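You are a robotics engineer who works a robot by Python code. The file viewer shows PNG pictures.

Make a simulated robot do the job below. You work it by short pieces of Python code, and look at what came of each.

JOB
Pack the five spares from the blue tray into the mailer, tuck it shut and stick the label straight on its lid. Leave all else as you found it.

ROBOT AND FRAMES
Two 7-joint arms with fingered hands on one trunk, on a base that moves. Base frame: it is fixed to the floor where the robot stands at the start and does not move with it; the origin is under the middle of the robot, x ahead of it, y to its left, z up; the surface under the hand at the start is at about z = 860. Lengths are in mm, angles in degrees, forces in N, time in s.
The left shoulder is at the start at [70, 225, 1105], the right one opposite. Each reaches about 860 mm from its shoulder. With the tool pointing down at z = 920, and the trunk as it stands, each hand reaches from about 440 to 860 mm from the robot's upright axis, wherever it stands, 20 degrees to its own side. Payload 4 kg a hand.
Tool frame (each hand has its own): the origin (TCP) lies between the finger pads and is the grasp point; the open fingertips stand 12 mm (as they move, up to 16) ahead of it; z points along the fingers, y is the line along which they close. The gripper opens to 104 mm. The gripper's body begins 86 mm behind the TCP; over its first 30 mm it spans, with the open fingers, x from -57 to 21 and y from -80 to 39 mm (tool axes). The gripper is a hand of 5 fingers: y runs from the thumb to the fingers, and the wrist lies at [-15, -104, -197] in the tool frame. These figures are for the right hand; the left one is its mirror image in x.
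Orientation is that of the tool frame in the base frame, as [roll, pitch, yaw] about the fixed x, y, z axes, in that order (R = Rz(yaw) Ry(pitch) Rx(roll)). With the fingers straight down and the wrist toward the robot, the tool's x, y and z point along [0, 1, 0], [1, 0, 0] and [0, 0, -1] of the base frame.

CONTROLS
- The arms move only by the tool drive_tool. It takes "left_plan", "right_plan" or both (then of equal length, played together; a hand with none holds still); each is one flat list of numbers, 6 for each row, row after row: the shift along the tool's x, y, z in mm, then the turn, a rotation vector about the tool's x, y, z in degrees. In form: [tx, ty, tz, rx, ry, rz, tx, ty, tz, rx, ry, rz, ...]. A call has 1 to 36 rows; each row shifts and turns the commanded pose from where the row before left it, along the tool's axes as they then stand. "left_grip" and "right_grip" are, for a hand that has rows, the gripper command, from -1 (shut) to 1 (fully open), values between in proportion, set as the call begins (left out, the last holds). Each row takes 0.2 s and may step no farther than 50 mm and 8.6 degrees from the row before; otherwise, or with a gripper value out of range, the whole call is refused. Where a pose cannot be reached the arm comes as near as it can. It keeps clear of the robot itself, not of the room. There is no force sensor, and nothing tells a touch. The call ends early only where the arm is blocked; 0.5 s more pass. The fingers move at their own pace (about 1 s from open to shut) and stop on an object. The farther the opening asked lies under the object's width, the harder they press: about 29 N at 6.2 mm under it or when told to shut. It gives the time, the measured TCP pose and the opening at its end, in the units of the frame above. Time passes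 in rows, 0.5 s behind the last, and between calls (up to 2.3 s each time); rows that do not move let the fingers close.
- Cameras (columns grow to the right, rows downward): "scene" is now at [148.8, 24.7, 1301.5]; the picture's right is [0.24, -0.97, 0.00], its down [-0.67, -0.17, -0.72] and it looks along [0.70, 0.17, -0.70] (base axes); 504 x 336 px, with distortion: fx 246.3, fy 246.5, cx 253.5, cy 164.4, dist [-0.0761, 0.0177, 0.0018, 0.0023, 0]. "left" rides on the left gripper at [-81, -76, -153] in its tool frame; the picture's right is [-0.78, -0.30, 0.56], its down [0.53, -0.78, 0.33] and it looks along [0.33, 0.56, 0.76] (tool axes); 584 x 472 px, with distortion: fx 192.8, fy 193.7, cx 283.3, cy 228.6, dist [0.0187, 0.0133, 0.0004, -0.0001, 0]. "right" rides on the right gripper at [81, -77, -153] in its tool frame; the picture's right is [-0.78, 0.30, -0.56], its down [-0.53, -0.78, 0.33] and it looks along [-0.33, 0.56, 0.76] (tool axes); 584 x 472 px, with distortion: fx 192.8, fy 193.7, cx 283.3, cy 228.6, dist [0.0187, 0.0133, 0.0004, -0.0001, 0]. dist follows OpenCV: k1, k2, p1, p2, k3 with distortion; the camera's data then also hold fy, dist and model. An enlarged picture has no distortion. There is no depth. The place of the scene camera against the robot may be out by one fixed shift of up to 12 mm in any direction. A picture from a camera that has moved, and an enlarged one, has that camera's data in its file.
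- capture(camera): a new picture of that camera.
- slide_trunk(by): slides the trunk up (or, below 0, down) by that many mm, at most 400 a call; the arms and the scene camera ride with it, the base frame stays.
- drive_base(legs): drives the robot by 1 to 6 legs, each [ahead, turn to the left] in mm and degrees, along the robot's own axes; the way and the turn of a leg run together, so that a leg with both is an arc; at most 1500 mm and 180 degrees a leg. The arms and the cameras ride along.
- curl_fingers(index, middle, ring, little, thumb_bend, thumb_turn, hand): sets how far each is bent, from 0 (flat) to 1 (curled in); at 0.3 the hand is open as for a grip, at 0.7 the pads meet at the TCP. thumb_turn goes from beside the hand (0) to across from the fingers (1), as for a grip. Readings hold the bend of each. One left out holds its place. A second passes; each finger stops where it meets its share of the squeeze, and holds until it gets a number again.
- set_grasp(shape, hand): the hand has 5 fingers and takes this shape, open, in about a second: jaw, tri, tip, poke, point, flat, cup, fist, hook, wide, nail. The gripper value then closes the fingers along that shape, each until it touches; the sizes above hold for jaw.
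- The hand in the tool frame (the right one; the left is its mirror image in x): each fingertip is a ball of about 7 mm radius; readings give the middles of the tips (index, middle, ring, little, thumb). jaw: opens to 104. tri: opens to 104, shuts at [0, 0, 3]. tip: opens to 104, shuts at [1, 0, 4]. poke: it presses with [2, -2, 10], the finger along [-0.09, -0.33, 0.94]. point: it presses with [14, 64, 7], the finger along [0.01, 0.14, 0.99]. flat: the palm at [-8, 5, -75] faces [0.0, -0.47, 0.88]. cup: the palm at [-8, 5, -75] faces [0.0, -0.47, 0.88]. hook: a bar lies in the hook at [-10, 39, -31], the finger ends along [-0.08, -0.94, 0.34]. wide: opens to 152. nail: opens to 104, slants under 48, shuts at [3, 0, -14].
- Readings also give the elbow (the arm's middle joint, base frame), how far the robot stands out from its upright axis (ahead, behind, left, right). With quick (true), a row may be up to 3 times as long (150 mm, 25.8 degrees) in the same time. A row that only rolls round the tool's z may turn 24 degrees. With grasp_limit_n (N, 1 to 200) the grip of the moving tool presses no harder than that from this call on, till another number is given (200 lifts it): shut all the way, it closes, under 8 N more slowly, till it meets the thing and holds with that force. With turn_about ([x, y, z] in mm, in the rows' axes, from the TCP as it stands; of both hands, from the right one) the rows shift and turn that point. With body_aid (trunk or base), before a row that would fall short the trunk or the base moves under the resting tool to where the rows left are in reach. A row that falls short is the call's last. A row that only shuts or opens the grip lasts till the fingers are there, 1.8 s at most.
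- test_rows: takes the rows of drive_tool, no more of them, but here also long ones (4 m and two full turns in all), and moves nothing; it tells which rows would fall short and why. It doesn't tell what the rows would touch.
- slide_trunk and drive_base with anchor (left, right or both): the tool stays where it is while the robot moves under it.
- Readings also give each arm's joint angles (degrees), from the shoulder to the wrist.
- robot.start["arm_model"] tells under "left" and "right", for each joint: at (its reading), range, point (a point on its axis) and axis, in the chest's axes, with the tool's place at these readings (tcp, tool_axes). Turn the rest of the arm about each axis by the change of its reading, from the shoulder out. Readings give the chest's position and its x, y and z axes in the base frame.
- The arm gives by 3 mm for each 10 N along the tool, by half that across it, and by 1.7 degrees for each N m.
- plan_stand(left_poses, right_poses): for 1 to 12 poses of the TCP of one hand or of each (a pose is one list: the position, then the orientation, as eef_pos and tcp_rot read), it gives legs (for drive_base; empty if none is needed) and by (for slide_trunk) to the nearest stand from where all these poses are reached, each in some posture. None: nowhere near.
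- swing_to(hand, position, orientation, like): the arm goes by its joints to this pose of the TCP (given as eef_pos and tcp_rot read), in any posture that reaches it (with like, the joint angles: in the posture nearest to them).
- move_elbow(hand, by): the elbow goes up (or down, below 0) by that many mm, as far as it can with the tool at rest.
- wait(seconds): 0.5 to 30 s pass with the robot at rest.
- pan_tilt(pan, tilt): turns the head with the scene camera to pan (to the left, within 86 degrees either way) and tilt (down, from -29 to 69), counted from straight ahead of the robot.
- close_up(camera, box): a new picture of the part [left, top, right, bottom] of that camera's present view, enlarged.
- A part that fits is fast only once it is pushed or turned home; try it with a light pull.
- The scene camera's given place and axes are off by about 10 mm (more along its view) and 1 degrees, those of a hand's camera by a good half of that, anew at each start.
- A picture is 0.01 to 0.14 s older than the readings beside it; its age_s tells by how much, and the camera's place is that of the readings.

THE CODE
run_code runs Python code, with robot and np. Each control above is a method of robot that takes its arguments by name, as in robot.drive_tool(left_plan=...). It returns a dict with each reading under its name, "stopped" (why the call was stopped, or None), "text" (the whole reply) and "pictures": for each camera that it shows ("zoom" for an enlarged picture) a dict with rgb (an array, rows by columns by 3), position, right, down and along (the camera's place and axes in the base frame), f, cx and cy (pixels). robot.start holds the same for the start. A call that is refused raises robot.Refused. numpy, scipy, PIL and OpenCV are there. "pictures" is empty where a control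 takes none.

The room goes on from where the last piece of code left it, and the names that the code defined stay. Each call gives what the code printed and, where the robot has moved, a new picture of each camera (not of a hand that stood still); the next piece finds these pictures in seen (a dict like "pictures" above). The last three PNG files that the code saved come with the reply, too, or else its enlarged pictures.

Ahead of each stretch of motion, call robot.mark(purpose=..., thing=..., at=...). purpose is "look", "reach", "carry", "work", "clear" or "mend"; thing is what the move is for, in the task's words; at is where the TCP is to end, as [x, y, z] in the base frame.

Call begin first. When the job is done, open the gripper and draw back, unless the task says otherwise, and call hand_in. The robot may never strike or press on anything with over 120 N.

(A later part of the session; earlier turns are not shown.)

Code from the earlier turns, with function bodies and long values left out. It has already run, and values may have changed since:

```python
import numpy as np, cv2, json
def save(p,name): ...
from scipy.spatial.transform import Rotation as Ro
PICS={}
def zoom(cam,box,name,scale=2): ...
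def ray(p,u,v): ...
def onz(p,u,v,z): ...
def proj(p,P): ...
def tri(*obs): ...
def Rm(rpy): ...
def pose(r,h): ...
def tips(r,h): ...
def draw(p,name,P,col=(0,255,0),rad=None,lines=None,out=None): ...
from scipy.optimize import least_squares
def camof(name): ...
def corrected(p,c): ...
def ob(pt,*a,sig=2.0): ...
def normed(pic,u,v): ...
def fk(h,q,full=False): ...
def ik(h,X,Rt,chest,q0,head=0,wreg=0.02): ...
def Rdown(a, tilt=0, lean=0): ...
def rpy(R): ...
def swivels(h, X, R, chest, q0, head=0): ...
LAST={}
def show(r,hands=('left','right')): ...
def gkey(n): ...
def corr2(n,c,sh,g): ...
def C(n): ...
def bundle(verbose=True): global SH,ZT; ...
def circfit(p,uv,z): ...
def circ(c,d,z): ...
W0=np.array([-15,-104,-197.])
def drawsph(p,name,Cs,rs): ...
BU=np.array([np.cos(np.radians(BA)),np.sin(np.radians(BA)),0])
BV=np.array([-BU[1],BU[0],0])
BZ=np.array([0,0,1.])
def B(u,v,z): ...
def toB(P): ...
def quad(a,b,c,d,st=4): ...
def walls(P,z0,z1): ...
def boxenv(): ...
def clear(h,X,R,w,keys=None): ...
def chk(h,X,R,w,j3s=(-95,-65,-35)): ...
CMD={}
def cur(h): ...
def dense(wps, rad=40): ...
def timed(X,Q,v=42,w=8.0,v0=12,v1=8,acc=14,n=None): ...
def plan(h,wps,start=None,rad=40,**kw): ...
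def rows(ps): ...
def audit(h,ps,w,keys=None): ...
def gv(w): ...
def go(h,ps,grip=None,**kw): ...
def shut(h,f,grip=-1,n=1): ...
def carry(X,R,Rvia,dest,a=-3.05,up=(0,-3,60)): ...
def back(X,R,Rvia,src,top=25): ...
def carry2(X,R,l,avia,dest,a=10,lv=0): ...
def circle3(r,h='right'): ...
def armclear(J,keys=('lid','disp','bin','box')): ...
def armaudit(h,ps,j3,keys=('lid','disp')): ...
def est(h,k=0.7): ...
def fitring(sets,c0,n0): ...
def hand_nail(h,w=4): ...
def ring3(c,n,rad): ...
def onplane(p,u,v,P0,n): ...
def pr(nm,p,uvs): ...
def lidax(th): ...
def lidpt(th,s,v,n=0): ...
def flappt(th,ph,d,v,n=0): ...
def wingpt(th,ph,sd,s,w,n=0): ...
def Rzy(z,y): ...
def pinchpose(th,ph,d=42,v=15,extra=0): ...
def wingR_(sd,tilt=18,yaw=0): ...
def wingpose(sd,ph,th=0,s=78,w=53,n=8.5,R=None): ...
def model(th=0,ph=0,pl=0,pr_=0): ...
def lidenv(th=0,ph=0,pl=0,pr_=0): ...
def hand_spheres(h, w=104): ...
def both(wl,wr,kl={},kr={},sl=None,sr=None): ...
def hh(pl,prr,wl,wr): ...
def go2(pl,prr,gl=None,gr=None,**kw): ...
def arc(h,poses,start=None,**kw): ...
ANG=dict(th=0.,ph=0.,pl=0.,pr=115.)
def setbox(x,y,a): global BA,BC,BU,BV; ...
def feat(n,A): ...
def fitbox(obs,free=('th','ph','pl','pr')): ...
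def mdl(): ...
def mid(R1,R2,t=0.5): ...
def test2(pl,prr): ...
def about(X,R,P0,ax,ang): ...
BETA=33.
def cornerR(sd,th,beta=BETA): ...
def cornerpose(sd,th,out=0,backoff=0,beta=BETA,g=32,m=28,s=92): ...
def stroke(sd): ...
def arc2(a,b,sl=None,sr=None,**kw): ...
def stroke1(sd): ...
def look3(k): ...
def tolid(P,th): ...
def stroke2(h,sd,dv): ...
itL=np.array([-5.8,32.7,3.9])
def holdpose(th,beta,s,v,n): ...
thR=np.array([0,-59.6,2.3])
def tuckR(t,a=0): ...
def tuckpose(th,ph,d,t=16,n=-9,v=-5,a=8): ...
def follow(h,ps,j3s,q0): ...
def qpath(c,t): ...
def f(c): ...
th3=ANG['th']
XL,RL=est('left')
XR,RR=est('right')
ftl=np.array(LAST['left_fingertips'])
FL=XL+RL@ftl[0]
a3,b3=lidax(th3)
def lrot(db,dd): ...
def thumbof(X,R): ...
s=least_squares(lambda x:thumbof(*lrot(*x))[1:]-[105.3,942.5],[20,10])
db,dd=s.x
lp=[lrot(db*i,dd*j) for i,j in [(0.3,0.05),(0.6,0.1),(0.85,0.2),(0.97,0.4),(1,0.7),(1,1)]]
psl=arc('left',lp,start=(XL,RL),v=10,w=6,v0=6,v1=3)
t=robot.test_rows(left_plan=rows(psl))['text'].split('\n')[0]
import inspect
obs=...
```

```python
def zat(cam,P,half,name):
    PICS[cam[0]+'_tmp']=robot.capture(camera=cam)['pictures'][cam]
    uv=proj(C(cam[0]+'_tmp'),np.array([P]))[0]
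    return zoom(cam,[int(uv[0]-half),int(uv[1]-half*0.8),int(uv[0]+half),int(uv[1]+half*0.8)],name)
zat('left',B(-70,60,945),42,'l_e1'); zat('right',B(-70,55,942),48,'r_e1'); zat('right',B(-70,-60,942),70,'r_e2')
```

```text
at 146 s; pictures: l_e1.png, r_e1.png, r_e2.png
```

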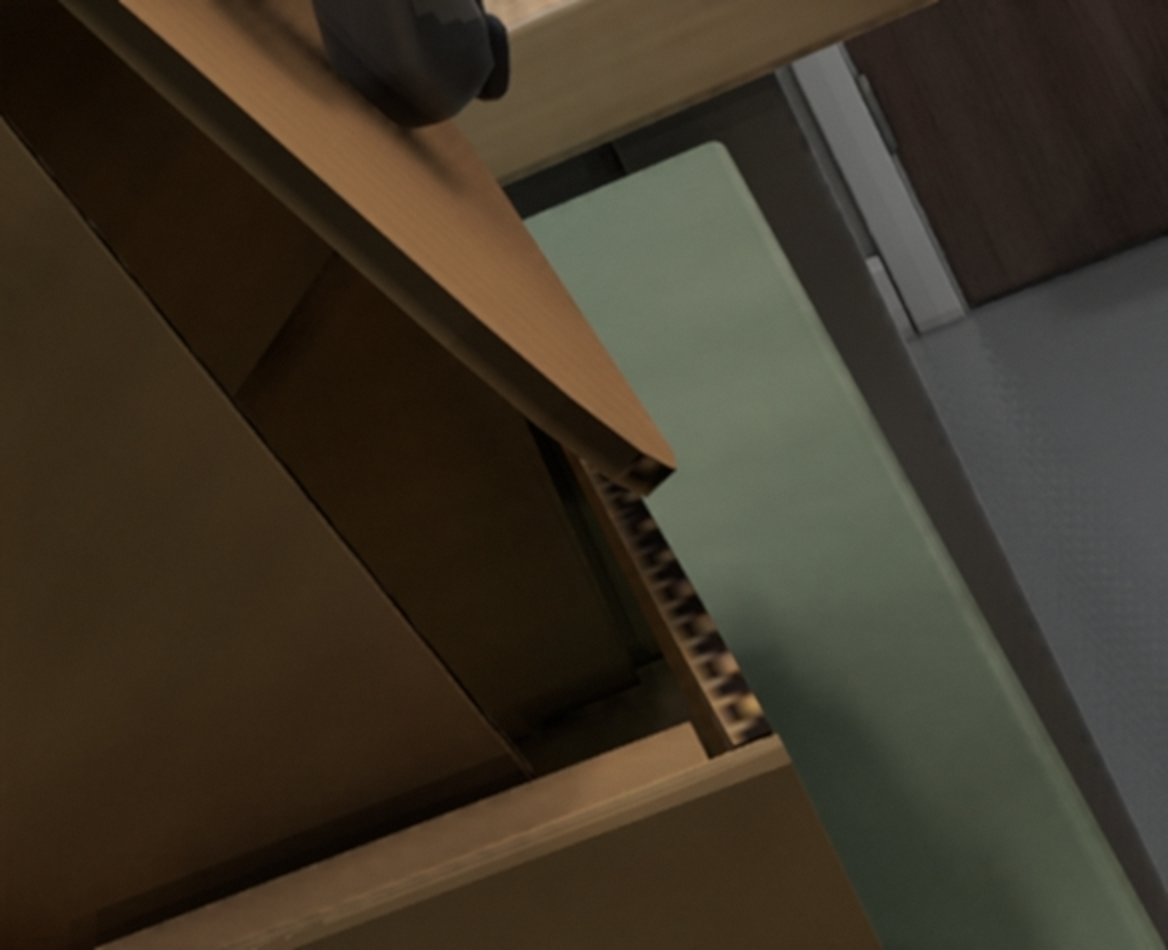

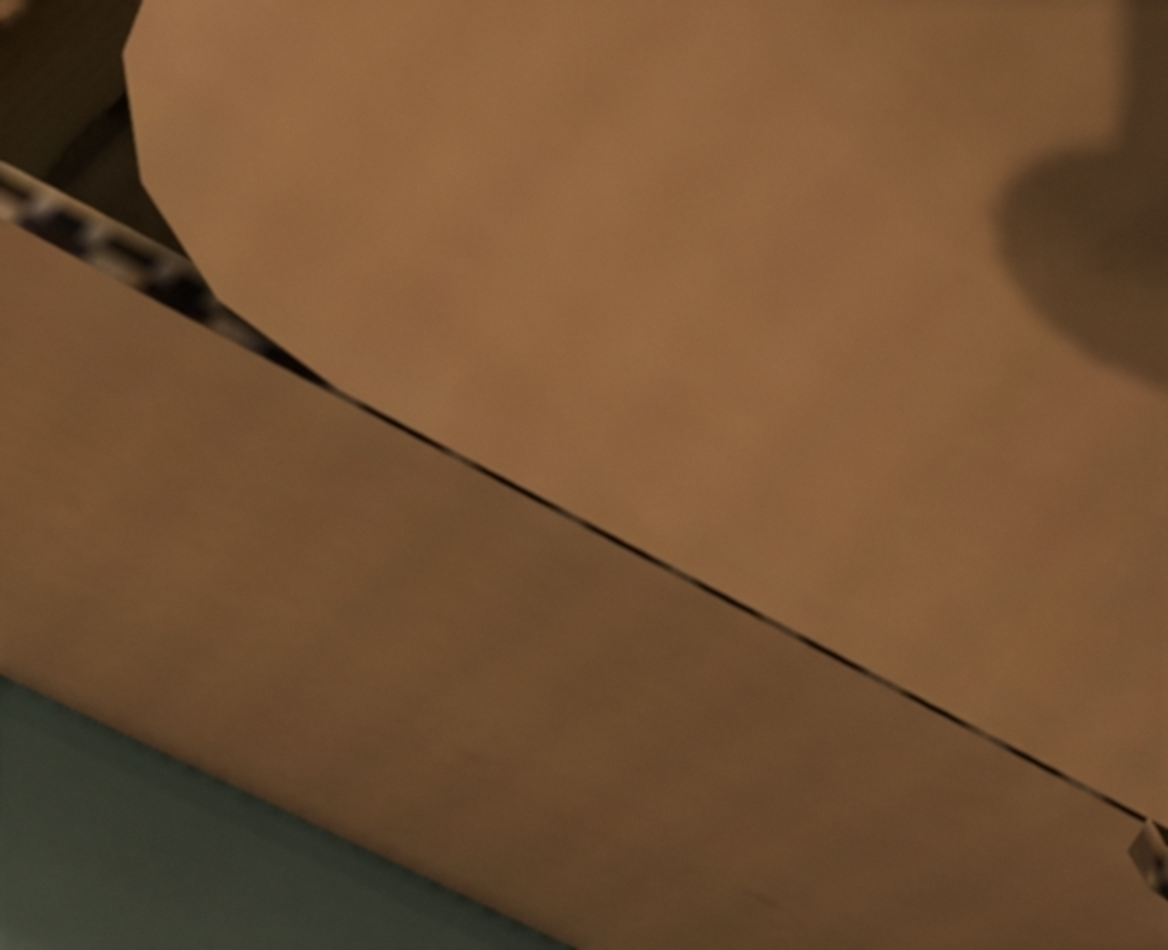

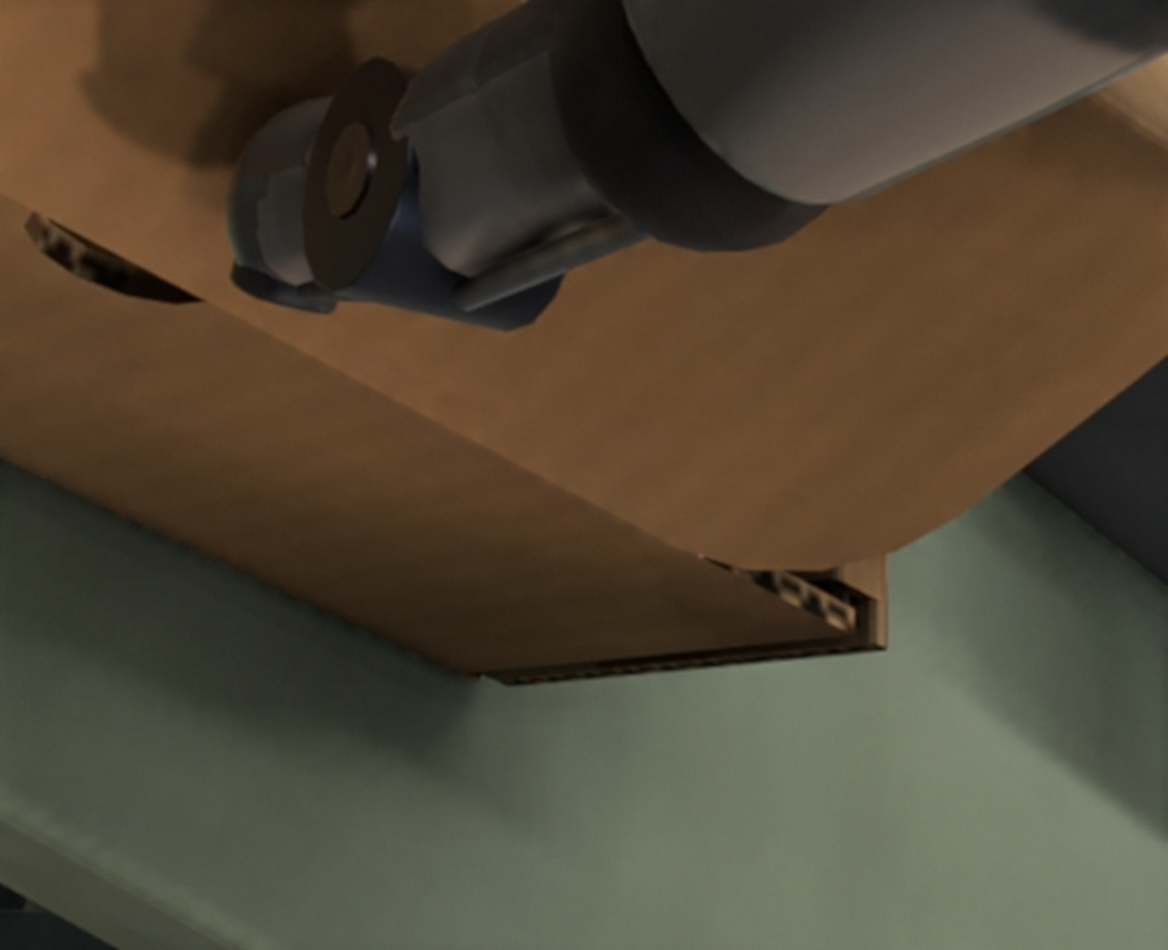

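```python
def atv(pic,u,v,vv):  # ray as line in box coords
    q=C(pic); P=onplane(q,u,v,B(0,vv,900),BV); return toB(P)
def sight(pic,p1,p2):
    q=C(pic); a=onz(q,*p1,940)-q['position']; b=onz(q,*p2,940)-q['position']; n=np.cross(a,b); return n/np.linalg.norm(n), q['position']
def edge(l1,l2,vv=60):
    n1,o1=sight(*l1);n2,o2=sight(*l2)
    return toB(np.linalg.solve(np.array([n1,n2,BV]),[n1@o1,n2@o2,BV@B(0,vv,900)]))
print('cams',toB(C('l_e1')['position']),toB(C('r_e1')['position']))
print('flap outer edge',edge(('l_e1',(676,468),(525,220)),('r_e1',(330,385),(1145,818))))
print('wall outer top',edge(('l_e1',(775,735),(645,497)),('r_e1',(0,218),(330,389))))
print('wall inner top',edge(('l_e1',(733,745),(596,475)),('r_e1',(0,176),(200,283))))
for vv in (80,70,60): print(vv,'outer',atv('l_e1',676,468,vv),'inner',atv('l_e1',645,497,vv),'| r',atv('r_e1',330,385,vv),atv('r_e1',218,300,vv))
```

```text
cams [ -71.4  269.5 1012.5] [-135.    72.8 1110.7]
flap outer edge [-75.1  60.  950.5]
wall outer top [-72.7  60.  943.8]
wall inner top [-70.3  60.  941.8]
80 outer [-75.3  80.  950.2] inner [-72.6  80.  949.1] | r [-403.1   80.  1829.3] [-62.8  80.  920.3]
70 outer [-75.5  70.  946.9] inner [-72.7  70.  945.8] | r [-32.7  70.  836.5] [-162.6   70.  1183.4]
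60 outer [-75.7  60.  943.6] inner [-72.8  60.  942.4] | r [ 337.6   60.  -156.3] [-262.5   60.  1446.6]
at 146 s; pictures: none, as the robot has not moved
```

```python
ANG.update(th=58.2,ph=99.7); lidenv(ANG['th'],ANG['ph'],90,90)
print({k:LAST[k] for k in LAST if 'open' in k or 'width' in k or 'grip' in k})
XL,RL=CMD['left']; XR,RR=CMD['right']
print(XL,est('left')[0],XR,est('right')[0])
dl=-3.8*BZ-1.0*BV
pl=[(XL,RL),(XL+0.5*dl,RL)]+[(XL+dl,RL)]*5
prr=[(XR,RR)]*4+[(XR+BU*k,RR) for k in (2.3,5.0,7.0)]
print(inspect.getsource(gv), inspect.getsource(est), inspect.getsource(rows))
test2(pl,prr)
```

```text
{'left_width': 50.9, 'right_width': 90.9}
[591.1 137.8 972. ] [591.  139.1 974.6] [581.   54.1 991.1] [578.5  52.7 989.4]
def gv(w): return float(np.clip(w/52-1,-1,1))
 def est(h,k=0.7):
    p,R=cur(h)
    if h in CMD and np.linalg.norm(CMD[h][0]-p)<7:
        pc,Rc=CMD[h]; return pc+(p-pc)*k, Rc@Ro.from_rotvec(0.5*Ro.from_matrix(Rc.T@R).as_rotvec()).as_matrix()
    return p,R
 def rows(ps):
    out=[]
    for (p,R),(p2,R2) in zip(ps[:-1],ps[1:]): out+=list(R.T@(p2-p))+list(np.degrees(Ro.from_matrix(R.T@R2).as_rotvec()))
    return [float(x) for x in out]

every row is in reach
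at 148 s; pictures: scene, left
```

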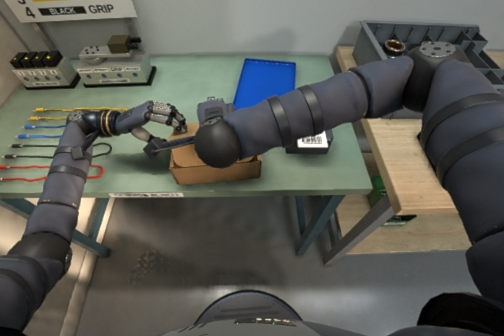

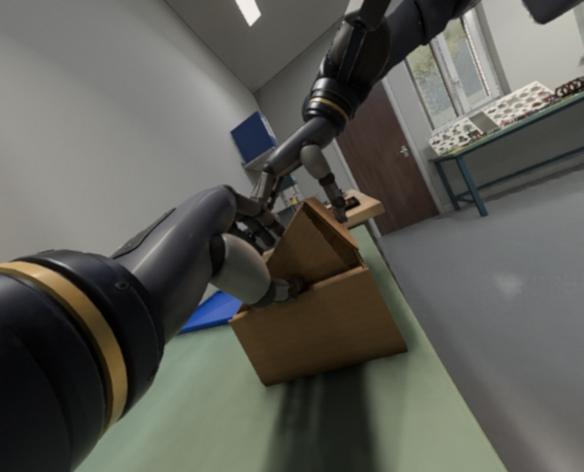

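```python
r=robot.capture(camera='left'); print(r['text'][:2500]); print(list(r.keys()))
print(LAST['text'][:2500])
zat('left',B(-12,105,946),62,'l_e1'); zat('left',B(-70,60,945),42,'l_e2'); zat('right',B(-10,105,950),40,'r_e1')
```

```text
taken
['stopped', 'text', 'taken', 'pictures']
time_s: 135.6
left_eef_pos: [591.0, 139.6, 975.7]
left_tcp_rot: [127.4, 8.4, -1.5]
left_width: 50.9
left_shape: jaw
left_bend: [0.5, 0.5, 0.51, 0.5, 0.51, 1.0]
left_fingertips: [[-6.0, 33.5, 4.4], [10.8, 33.0, 4.2], [26.3, 33.5, -0.1], [41.9, 34.9, -11.8], [0.4, -31.9, 2.9]]
left_joint angles: [29.9, 22.0, -8.8, 67.2, 113.4, -92.5, -76.0]
left_elbow: [306.6, 347.7, 996.7]
right_eef_pos: [577.5, 52.1, 988.7]
right_tcp_rot: [162.2, -0.3, 97.3]
right_width: 90.9
right_shape: jaw
right_bend: [0.32, 0.3, 0.3, 0.32, 0.38, 0.97]
right_fingertips: [[6.3, 57.7, 3.3], [-11.1, 59.2, 4.0], [-28.3, 60.1, 0.0], [-43.2, 56.0, -18.0], [2.2, -58.8, 0.9]]
right_joint angles: [85.1, 13.4, -105.3, 112.5, 24.3, -85.5, 103.2]
right_elbow: [461.2, -281.3, 1218.2]
right joints allow a turn about the tool's z of: [80.0, -90.0]
trunk travel left (down, up): [-748.0, 192.0]
robot x, y, heading: [70.9, 1.9, -0.1]
stands out: [596.0, 270.0, 411.0, 347.0]
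chest position: [67.3, -0.8, 1254.3]
chest axes: [[1.0, 0.0026, 0.0013], [-0.0026, 1.0, 0.0003], [-0.0013, -0.0003, 1.0]]
head pan, tilt: [-4.0, 55.9]
at 151 s; pictures: l_e1.png, l_e2.png, r_e1.png
```

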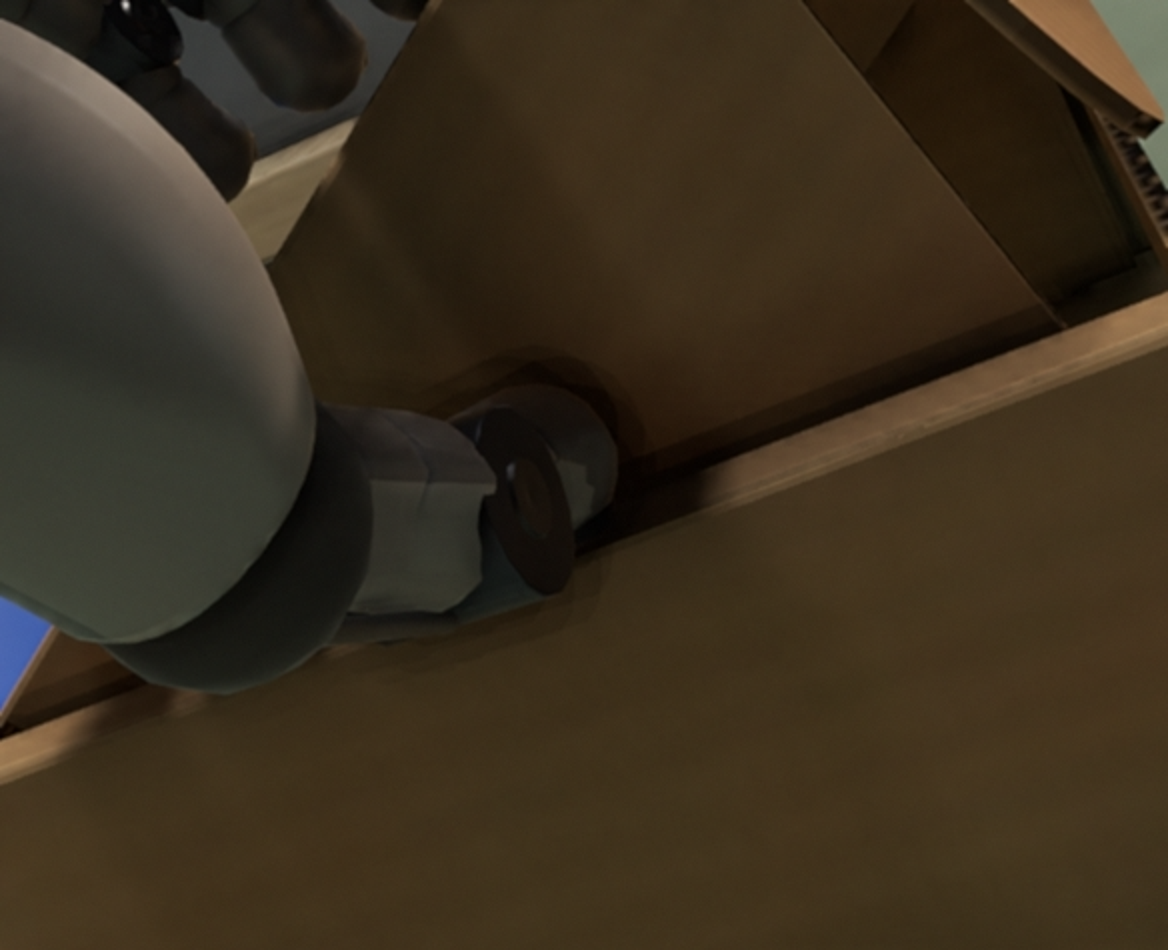

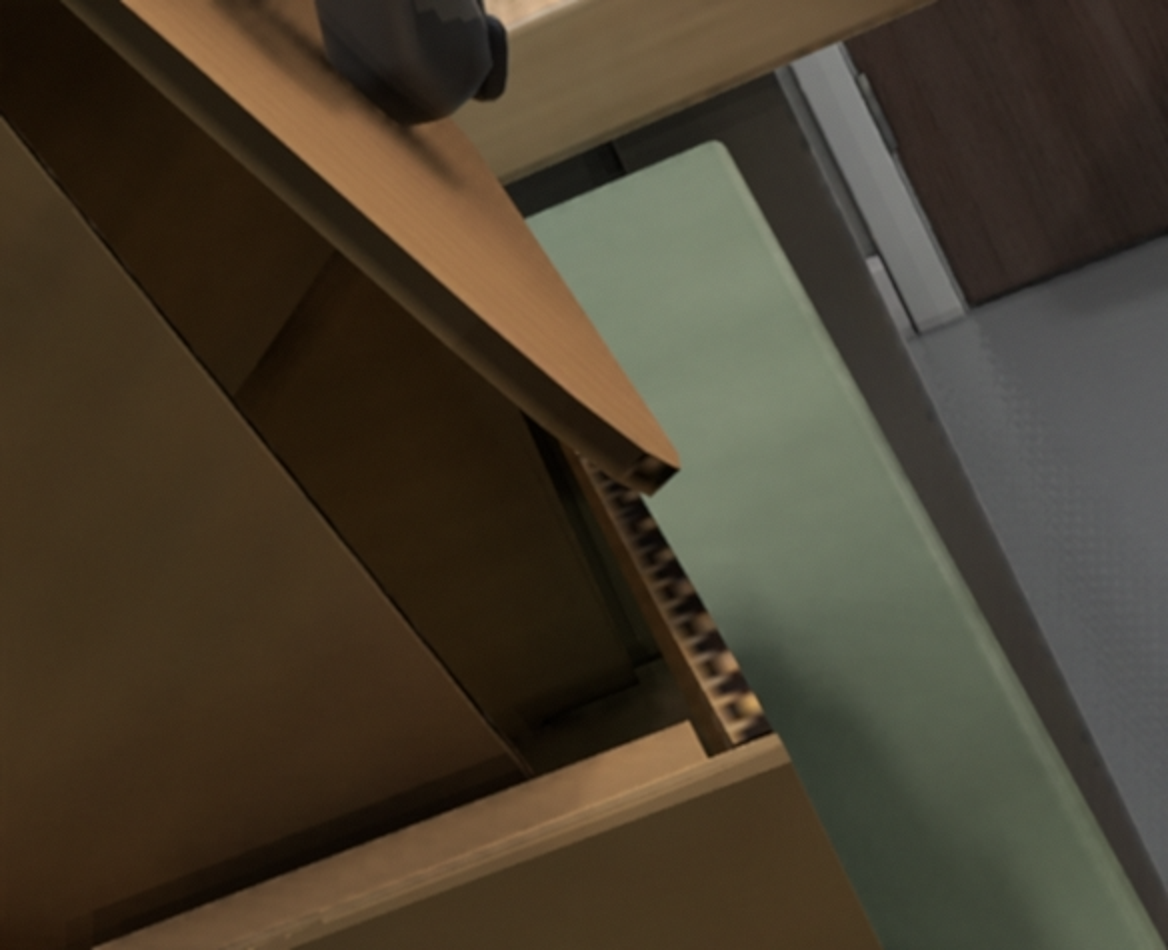

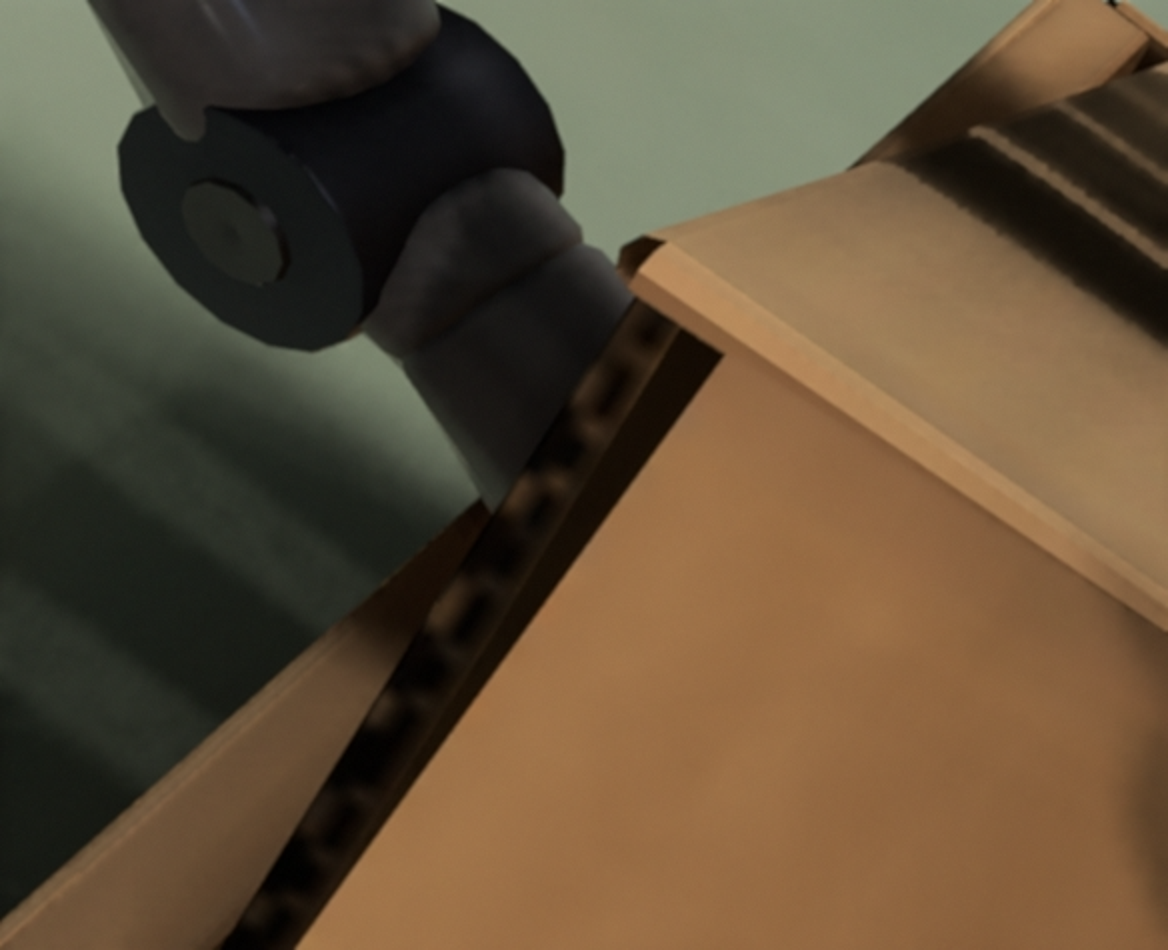

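```python
robot.mark(purpose='work',thing='mailer: tuck the flap in',at=[float(x) for x in prr[-1][0]])
r=go2(pl,prr,gl=gv(55.5))
print(r['left_width'],r['right_width'],r['right_bend'],r['left_bend'])
print('R thumb',toB(tips(r,'right')[4]),'L',[toB(t) for t in tips(r,'left')[[0,4]]])
zat('left',B(-50,60,960),75,'l_f1'); zat('right',B(-60,20,950),140,'r_f1'); zoom('scene',[140,40,330,200],'s_f1');draw(C('s_f1'),'s_f1',None,lines=mdl())
```

```text
t 153.1 stopped None
left [592.3, 137.9, 973.8] [127.5, 8.1, -1.5] w 53.6 q [30.0, 21.9, -8.9, 66.9, 113.2, -92.6, -76.5] elb [308.7, 344.1, 1001.2]
right [587.9, 50.7, 991.4] [162.2, -0.1, 97.3] w 92.0 q [85.2, 13.6, -105.0, 111.1, 24.5, -84.2, 102.2] elb [463.9, -284.6, 1222.7]
   err L [1.2 1.1 5.6] R [-0.1 -3.6  0.3]
53.6 92.0 [0.32, 0.3, 0.3, 0.32, 0.38, 0.97] [0.47, 0.49, 0.54, 0.54, 0.52, 1.0]
R thumb [-64.4  -5.5 972.5] L [array([  -6.1,   61.3, 1001.4]), array([ -4.4, 103.1, 949.2])]
at 155 s; pictures: scene, right, l_f1.png, r_f1.png, s_f1.png
```

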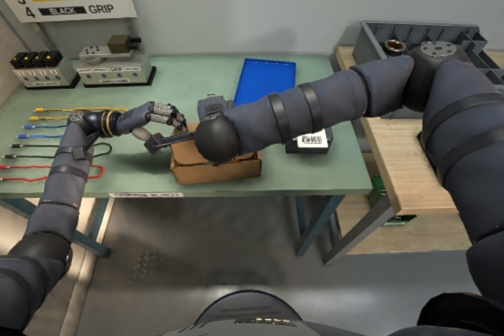

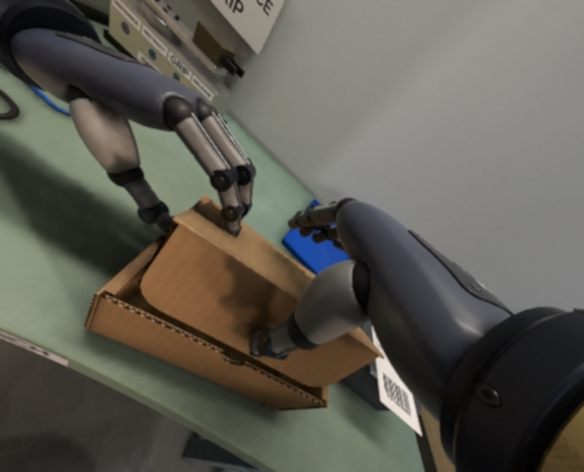

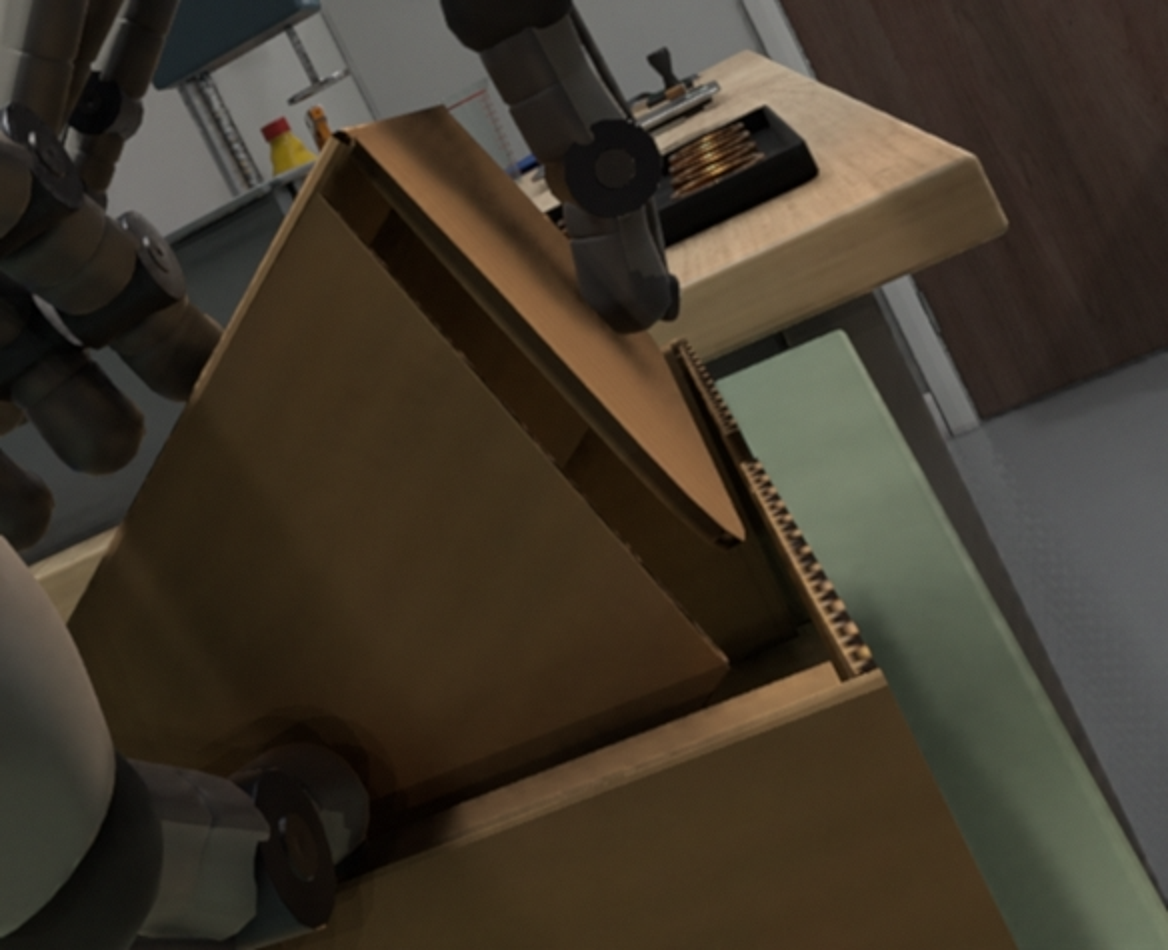

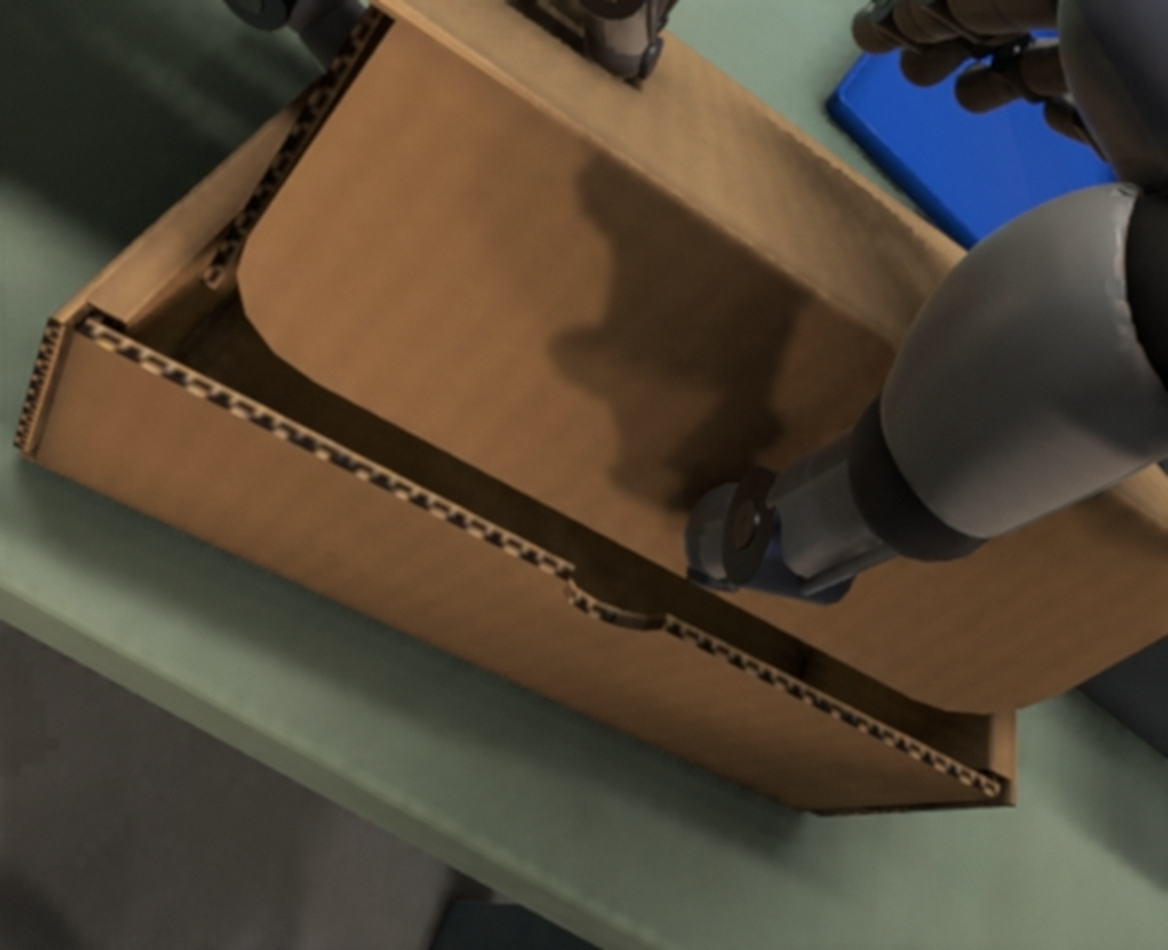

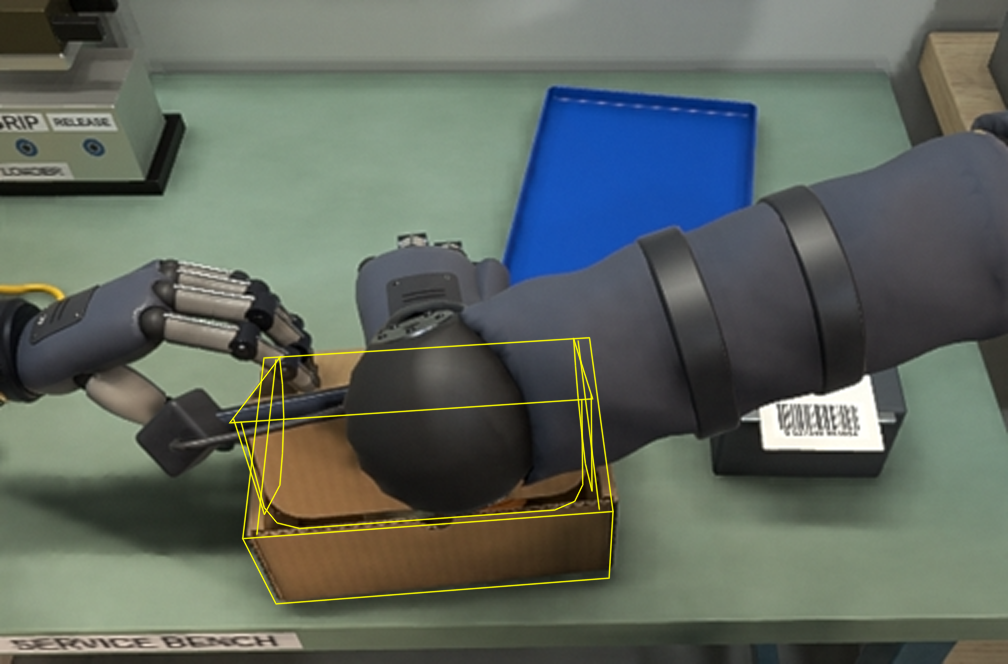

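```python
print('flap outer edge',edge(('l_f1',(745,538),(660,357)),('r_f1',(325,385),(915,700))))
print('wall outer top',edge(('l_f1',(878,670),(758,462)),('r_f1',(78,330),(563,578))))
obs=[('s_f1','FtL',241,536),('s_f1','FbL',275,602),('s_f1','FbR',612,579),('s_f1','FtR',616,509),
('l_f1','FtL',886,678),('l_f1','lidL',338,133),('l_f1','tipL',728,662),
('r_f1','FtL',52,320),('r_f1','FbL',20,452),('r_f1','FtR',1015,803),('r_f1','FbR',812,812),('r_f1','notchL',565,578),('r_f1','notchR',668,630),('r_f1','tipL',207,282)]
fitbox(obs,free=('th',))
print('R thumb',toB(tips(LAST,'right')[4]),'L',[tolid(t,ANG['th']) for t in tips(LAST,'left')])
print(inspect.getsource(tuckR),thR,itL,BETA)
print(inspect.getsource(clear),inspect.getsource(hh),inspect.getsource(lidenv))
```

```text
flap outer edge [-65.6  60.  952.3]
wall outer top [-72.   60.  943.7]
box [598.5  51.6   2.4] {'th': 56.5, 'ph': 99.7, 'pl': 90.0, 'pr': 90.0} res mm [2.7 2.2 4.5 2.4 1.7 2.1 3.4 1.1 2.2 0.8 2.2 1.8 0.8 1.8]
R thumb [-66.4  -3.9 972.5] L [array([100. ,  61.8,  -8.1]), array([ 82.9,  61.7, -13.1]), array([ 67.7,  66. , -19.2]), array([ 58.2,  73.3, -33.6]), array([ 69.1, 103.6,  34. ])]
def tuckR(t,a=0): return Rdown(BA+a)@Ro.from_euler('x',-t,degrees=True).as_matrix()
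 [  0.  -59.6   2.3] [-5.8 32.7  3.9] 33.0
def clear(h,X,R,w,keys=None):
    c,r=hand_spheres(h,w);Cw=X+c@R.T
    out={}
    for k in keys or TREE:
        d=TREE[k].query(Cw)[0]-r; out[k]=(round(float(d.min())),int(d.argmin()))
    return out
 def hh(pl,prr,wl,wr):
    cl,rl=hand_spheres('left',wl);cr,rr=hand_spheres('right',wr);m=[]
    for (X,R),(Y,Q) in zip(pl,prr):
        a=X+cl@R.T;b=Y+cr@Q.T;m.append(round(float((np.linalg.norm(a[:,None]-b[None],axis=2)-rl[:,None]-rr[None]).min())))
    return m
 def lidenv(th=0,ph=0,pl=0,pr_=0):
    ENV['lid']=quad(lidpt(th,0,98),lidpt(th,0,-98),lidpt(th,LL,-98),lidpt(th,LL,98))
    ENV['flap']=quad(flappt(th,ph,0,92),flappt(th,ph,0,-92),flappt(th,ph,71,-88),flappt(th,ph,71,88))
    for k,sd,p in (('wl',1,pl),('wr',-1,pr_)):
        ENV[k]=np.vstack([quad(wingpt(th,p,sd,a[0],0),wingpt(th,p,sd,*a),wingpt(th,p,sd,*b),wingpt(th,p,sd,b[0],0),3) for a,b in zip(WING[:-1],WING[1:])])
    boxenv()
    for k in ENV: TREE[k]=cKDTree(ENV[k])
at 155 s; pictures: none, as the robot has not moved
```

```python
from scipy.optimize import brentq
th0=ANG['th']; ANG['ph']=106.9
tl=tips(LAST,'left'); tr=tips(LAST,'right'); XL,RL=CMD['left']; XR,RR=CMD['right']
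piv=tl[4]; idx=tl[0]; n0=tolid(idx,th0)[2]
def rot(P,P0,ax,deg): return P0+Ro.from_rotvec(ax*np.radians(deg)).apply(P-P0)
pivc=XL+RL@np.array(LAST['left_fingertips'][4])
def lpose(th):
    a=brentq(lambda a: tolid(rot(idx,piv,BU,a),th)[2]-n0,-5,60); return about(XL,RL,pivc,BU,a),a
def phfor(th,ut): return 180-np.degrees(np.arcsin((72-140*np.sin(np.radians(th))-ut)/71))-th
def rthumb(th,ut): return flappt(th,phfor(th,ut),48.6,-3.9,-8.1)
ths=np.array([56.5,57.3,59,61,63,64.8,65.8]); ths[0]=th0
uts=[-65,-64.7,-64.3,-64.3,-64.5,-65,-65.3]
pl=[lpose(t)[0] for t in ths]; prr=[(XR+rthumb(t,u)-rthumb(th0,-65),RR) for t,u in zip(ths,uts)]
print([round(lpose(t)[1],1) for t in ths]); print([toB(rthumb(t,u)) for t,u in zip(ths,uts)], [round(phfor(t,u),1) for t,u in zip(ths,uts)])
print(hh(pl,prr,54,104)); test2(pl,prr)
lidenv(65.8,106,90,90); print(clear('right',*prr[-1],104)); print(clear('left',*pl[-1],54))
```

```text
[-0.0, 2.2, 6.5, 11.0, 15.0, 18.4, 20.1]
[array([-66.4,  -3.9, 972.5]), array([-66.5,  -3.9, 970.4]), array([-67. ,  -3.9, 966.2]), array([-67.9,  -3.9, 961.3]), array([-68.8,  -3.9, 956.5]), array([-69.8,  -3.9, 952.2]), array([-70.3,  -3.9, 949.8])] [np.float64(106.9), np.float64(107.3), np.float64(107.7), np.float64(107.7), np.float64(107.5), np.float64(106.8), np.float64(106.4)]
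[40, 38, 35, 32, 29, 26, 25]
every row is in reach
{'box': (2, 16), 'lid': (13, 13), 'disp': (167, 26), 'tray': (177, 23), 'bin': (442, 11), 'flap': (-1, 16), 'wl': (81, 17), 'wr': (69, 26)}
{'box': (-4, 16), 'lid': (-5, 17), 'disp': (236, 20), 'tray': (204, 26), 'bin': (530, 20), 'flap': (43, 17), 'wl': (0, 16), 'wr': (138, 20)}
at 157 s; pictures: scene
```

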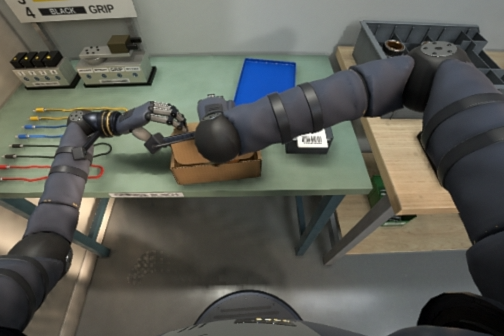

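```python
robot.mark(purpose='work',thing='mailer: tuck the flap in',at=[float(x) for x in prr[-1][0]])
r=go2(pl,prr)
print('R thumb',toB(tips(r,'right')[4]),'L',[toB(t) for t in tips(r,'left')[[0,4]]])
ANG.update(th=65.8,ph=106); look3('g1')
```

```text
t 158.6 stopped None
left [592.6, 131.1, 966.5] [147.3, 9.2, 1.7] w 43.9 q [32.7, 25.8, -16.5, 77.3, 100.1, -88.0, -64.7] elb [313.4, 364.0, 1016.3]
right [584.7, 52.1, 967.7] [162.2, 0.0, 97.2] w 92.5 q [82.8, 12.9, -107.5, 110.0, 21.3, -83.6, 104.2] elb [460.3, -276.9, 1209.3]
   err L [1.1 1.7 5.6] R [ 0.6 -2.  -0.7]
R thumb [-68.2  -3.  949.2] L [array([ -7.1,  50.7, 981.5]), array([ -4.8, 100.7, 949.1])]
at 161 s; pictures: scene, right, left, s_g1.png, l_g1.png, r_g1.png
```

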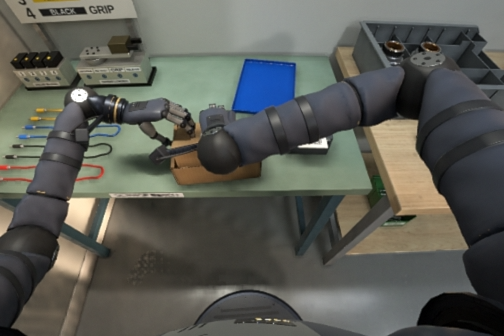

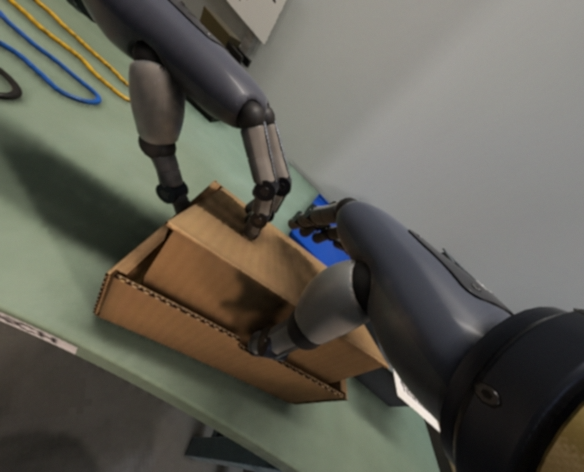

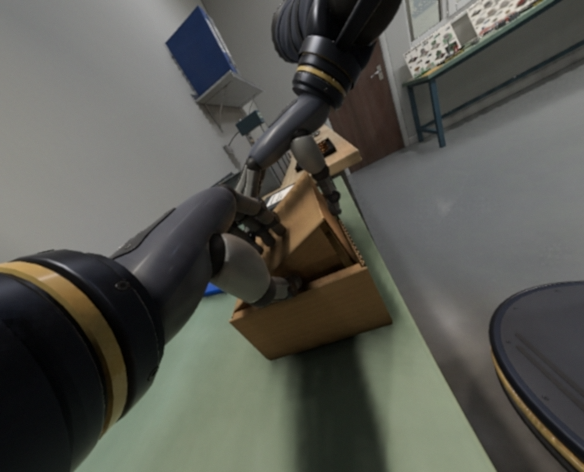

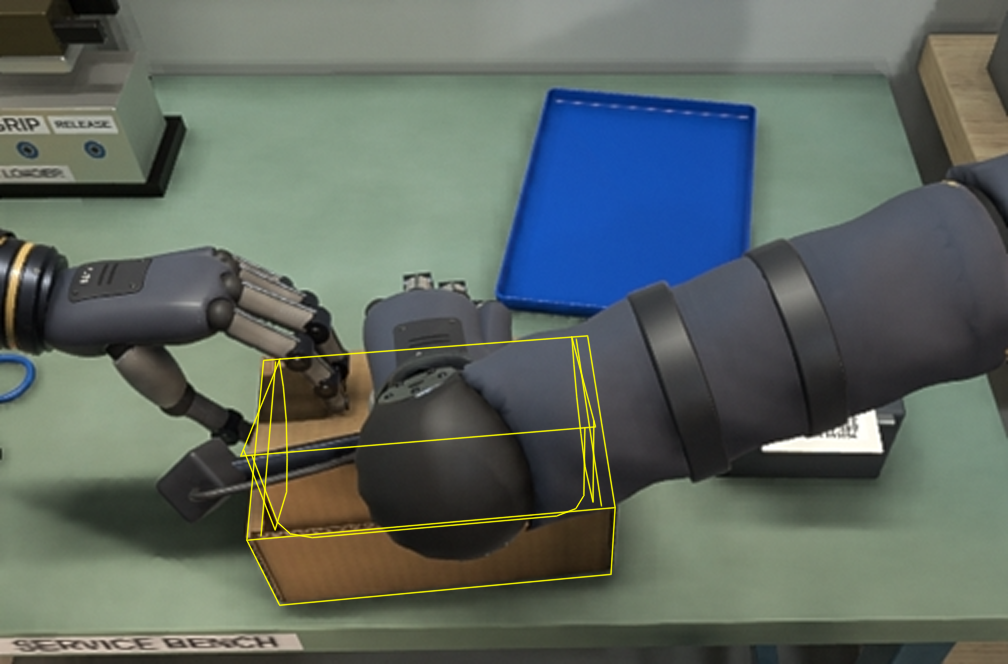

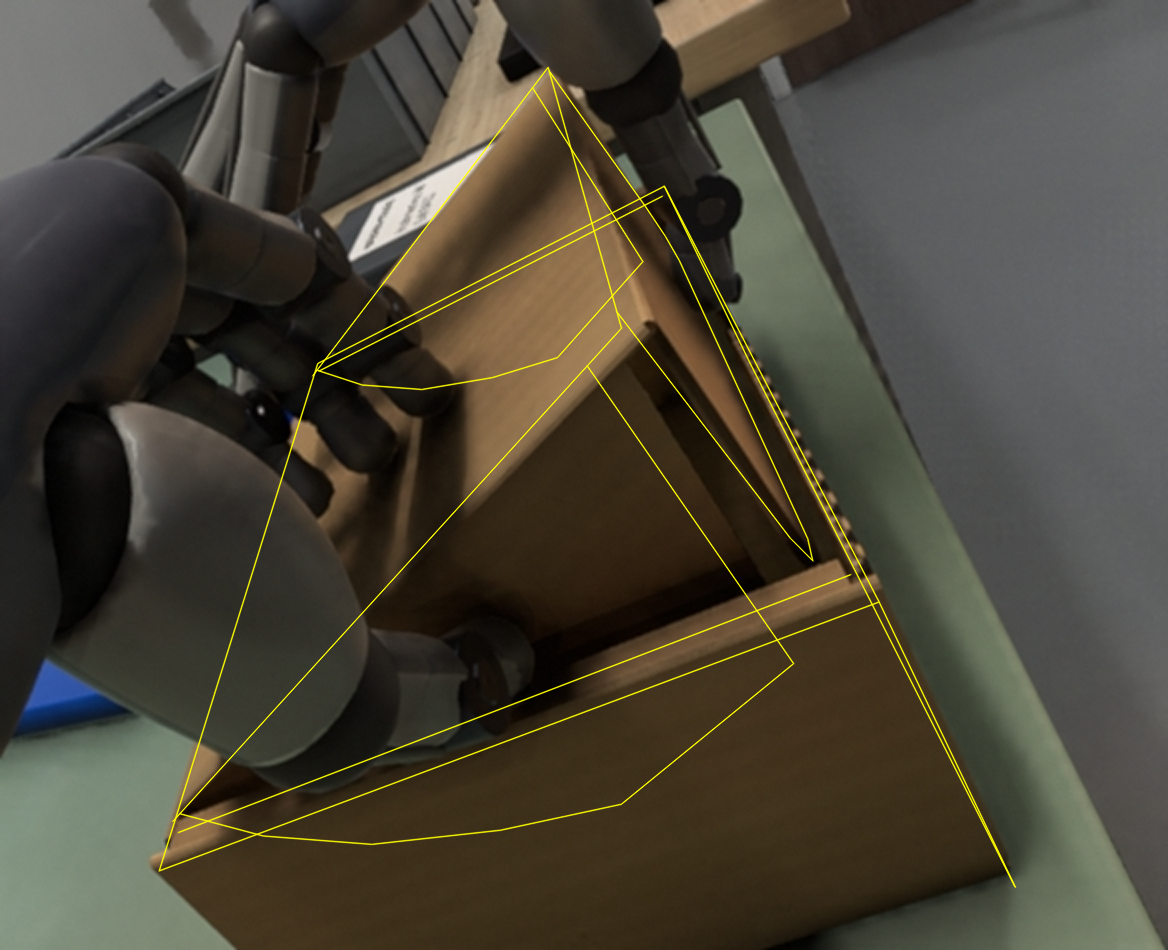

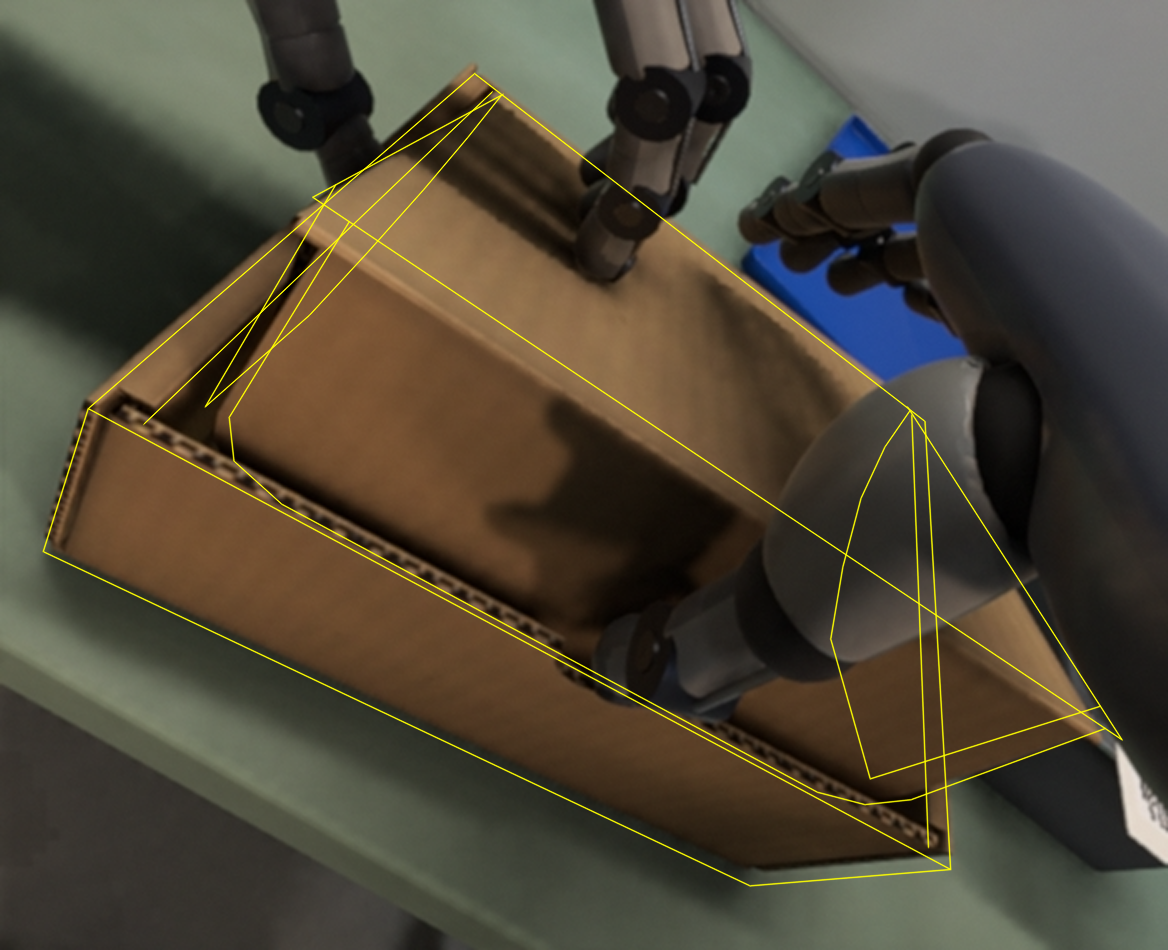

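```python
ANG.update(th=68,ph=101); lidenv(68,101,90,90)
XR,RR=est('right'); XL,RL=CMD['left']
mt=np.array([-11.1,59.2,4.0])
print('mid tip now',toB(XR+RR@mt))
def rp(P): return (P-RR@mt,RR)
v=-7
m0=toB(XR+RR@mt)
A=plan('right',[rp(B(m0[0]-25,v,m0[2]+5)),rp(lidpt(68,107,v,-17)),rp(lidpt(69,108,v,-8.5))],start=(XR,RR),rad=12,n=6)
ths=[72,77,82,86.5,89.3,91.2,91.6,91.6]
Bq=[rp(lidpt(t,108,v,-8.5)) for t in ths]
prr=A+Bq
print([toB(X+R@mt) for X,R in prr])
zL=RL[:,2]
Lw=plan('left',[(XL+9*BZ+2*BV,RL),(XL-zL*70+10*BZ,RL)],start=(XL,RL),rad=8,n=7)
pl=[(XL,RL)]*7+Lw
print(len(pl),len(prr),hh(pl,prr,46,104)); test2(pl,prr)
audit('right',prr[:6],104); print(pl[-1][0])
```

```text
mid tip now [ 44.4  -4.6 982.2]
[array([ 44.4,  -4.6, 982.2]), array([ 35.5,  -5.4, 984. ]), array([ 22.1,  -6.6, 986.7]), array([  4.4,  -7. , 990.2]), array([-11.3,  -7. , 993.4]), array([-22.3,  -7. , 992. ]), array([-25.8,  -7. , 986.1]), array([-28.1,  -7. , 981. ]), array([-31.3,  -7. , 972.1]), array([-33.8,  -7. , 962.9]), array([-35.3,  -7. , 954.6]), array([-35.9,  -7. , 949.3]), array([-36.2,  -7. , 945.7]), array([-36.2,  -7. , 945. ]), array([-36.2,  -7. , 945. ])]
15 15 [30, 29, 30, 31, 31, 33, 32, 32, 36, 45, 60, 73, 85, 93, 97]
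every row is in reach
5 rows {'box': (1, 'row', 0, 'sph', 16), 'lid': (6, 'row', 5, 'sph', 17), 'disp': (163, 'row', 2, 'sph', 26), 'tray': (176, 'row', 0, 'sph', 23), 'bin': (441, 'row', 0, 'sph', 11), 'flap': (-4, 'row', 0, 'sph', 16), 'wl': (82, 'row', 5, 'sph', 17), 'wr': (58, 'row', 5, 'sph', 26)}
   every row is in reach
[ 600.   166.9 1029.4]
at 164 s; pictures: scene
```

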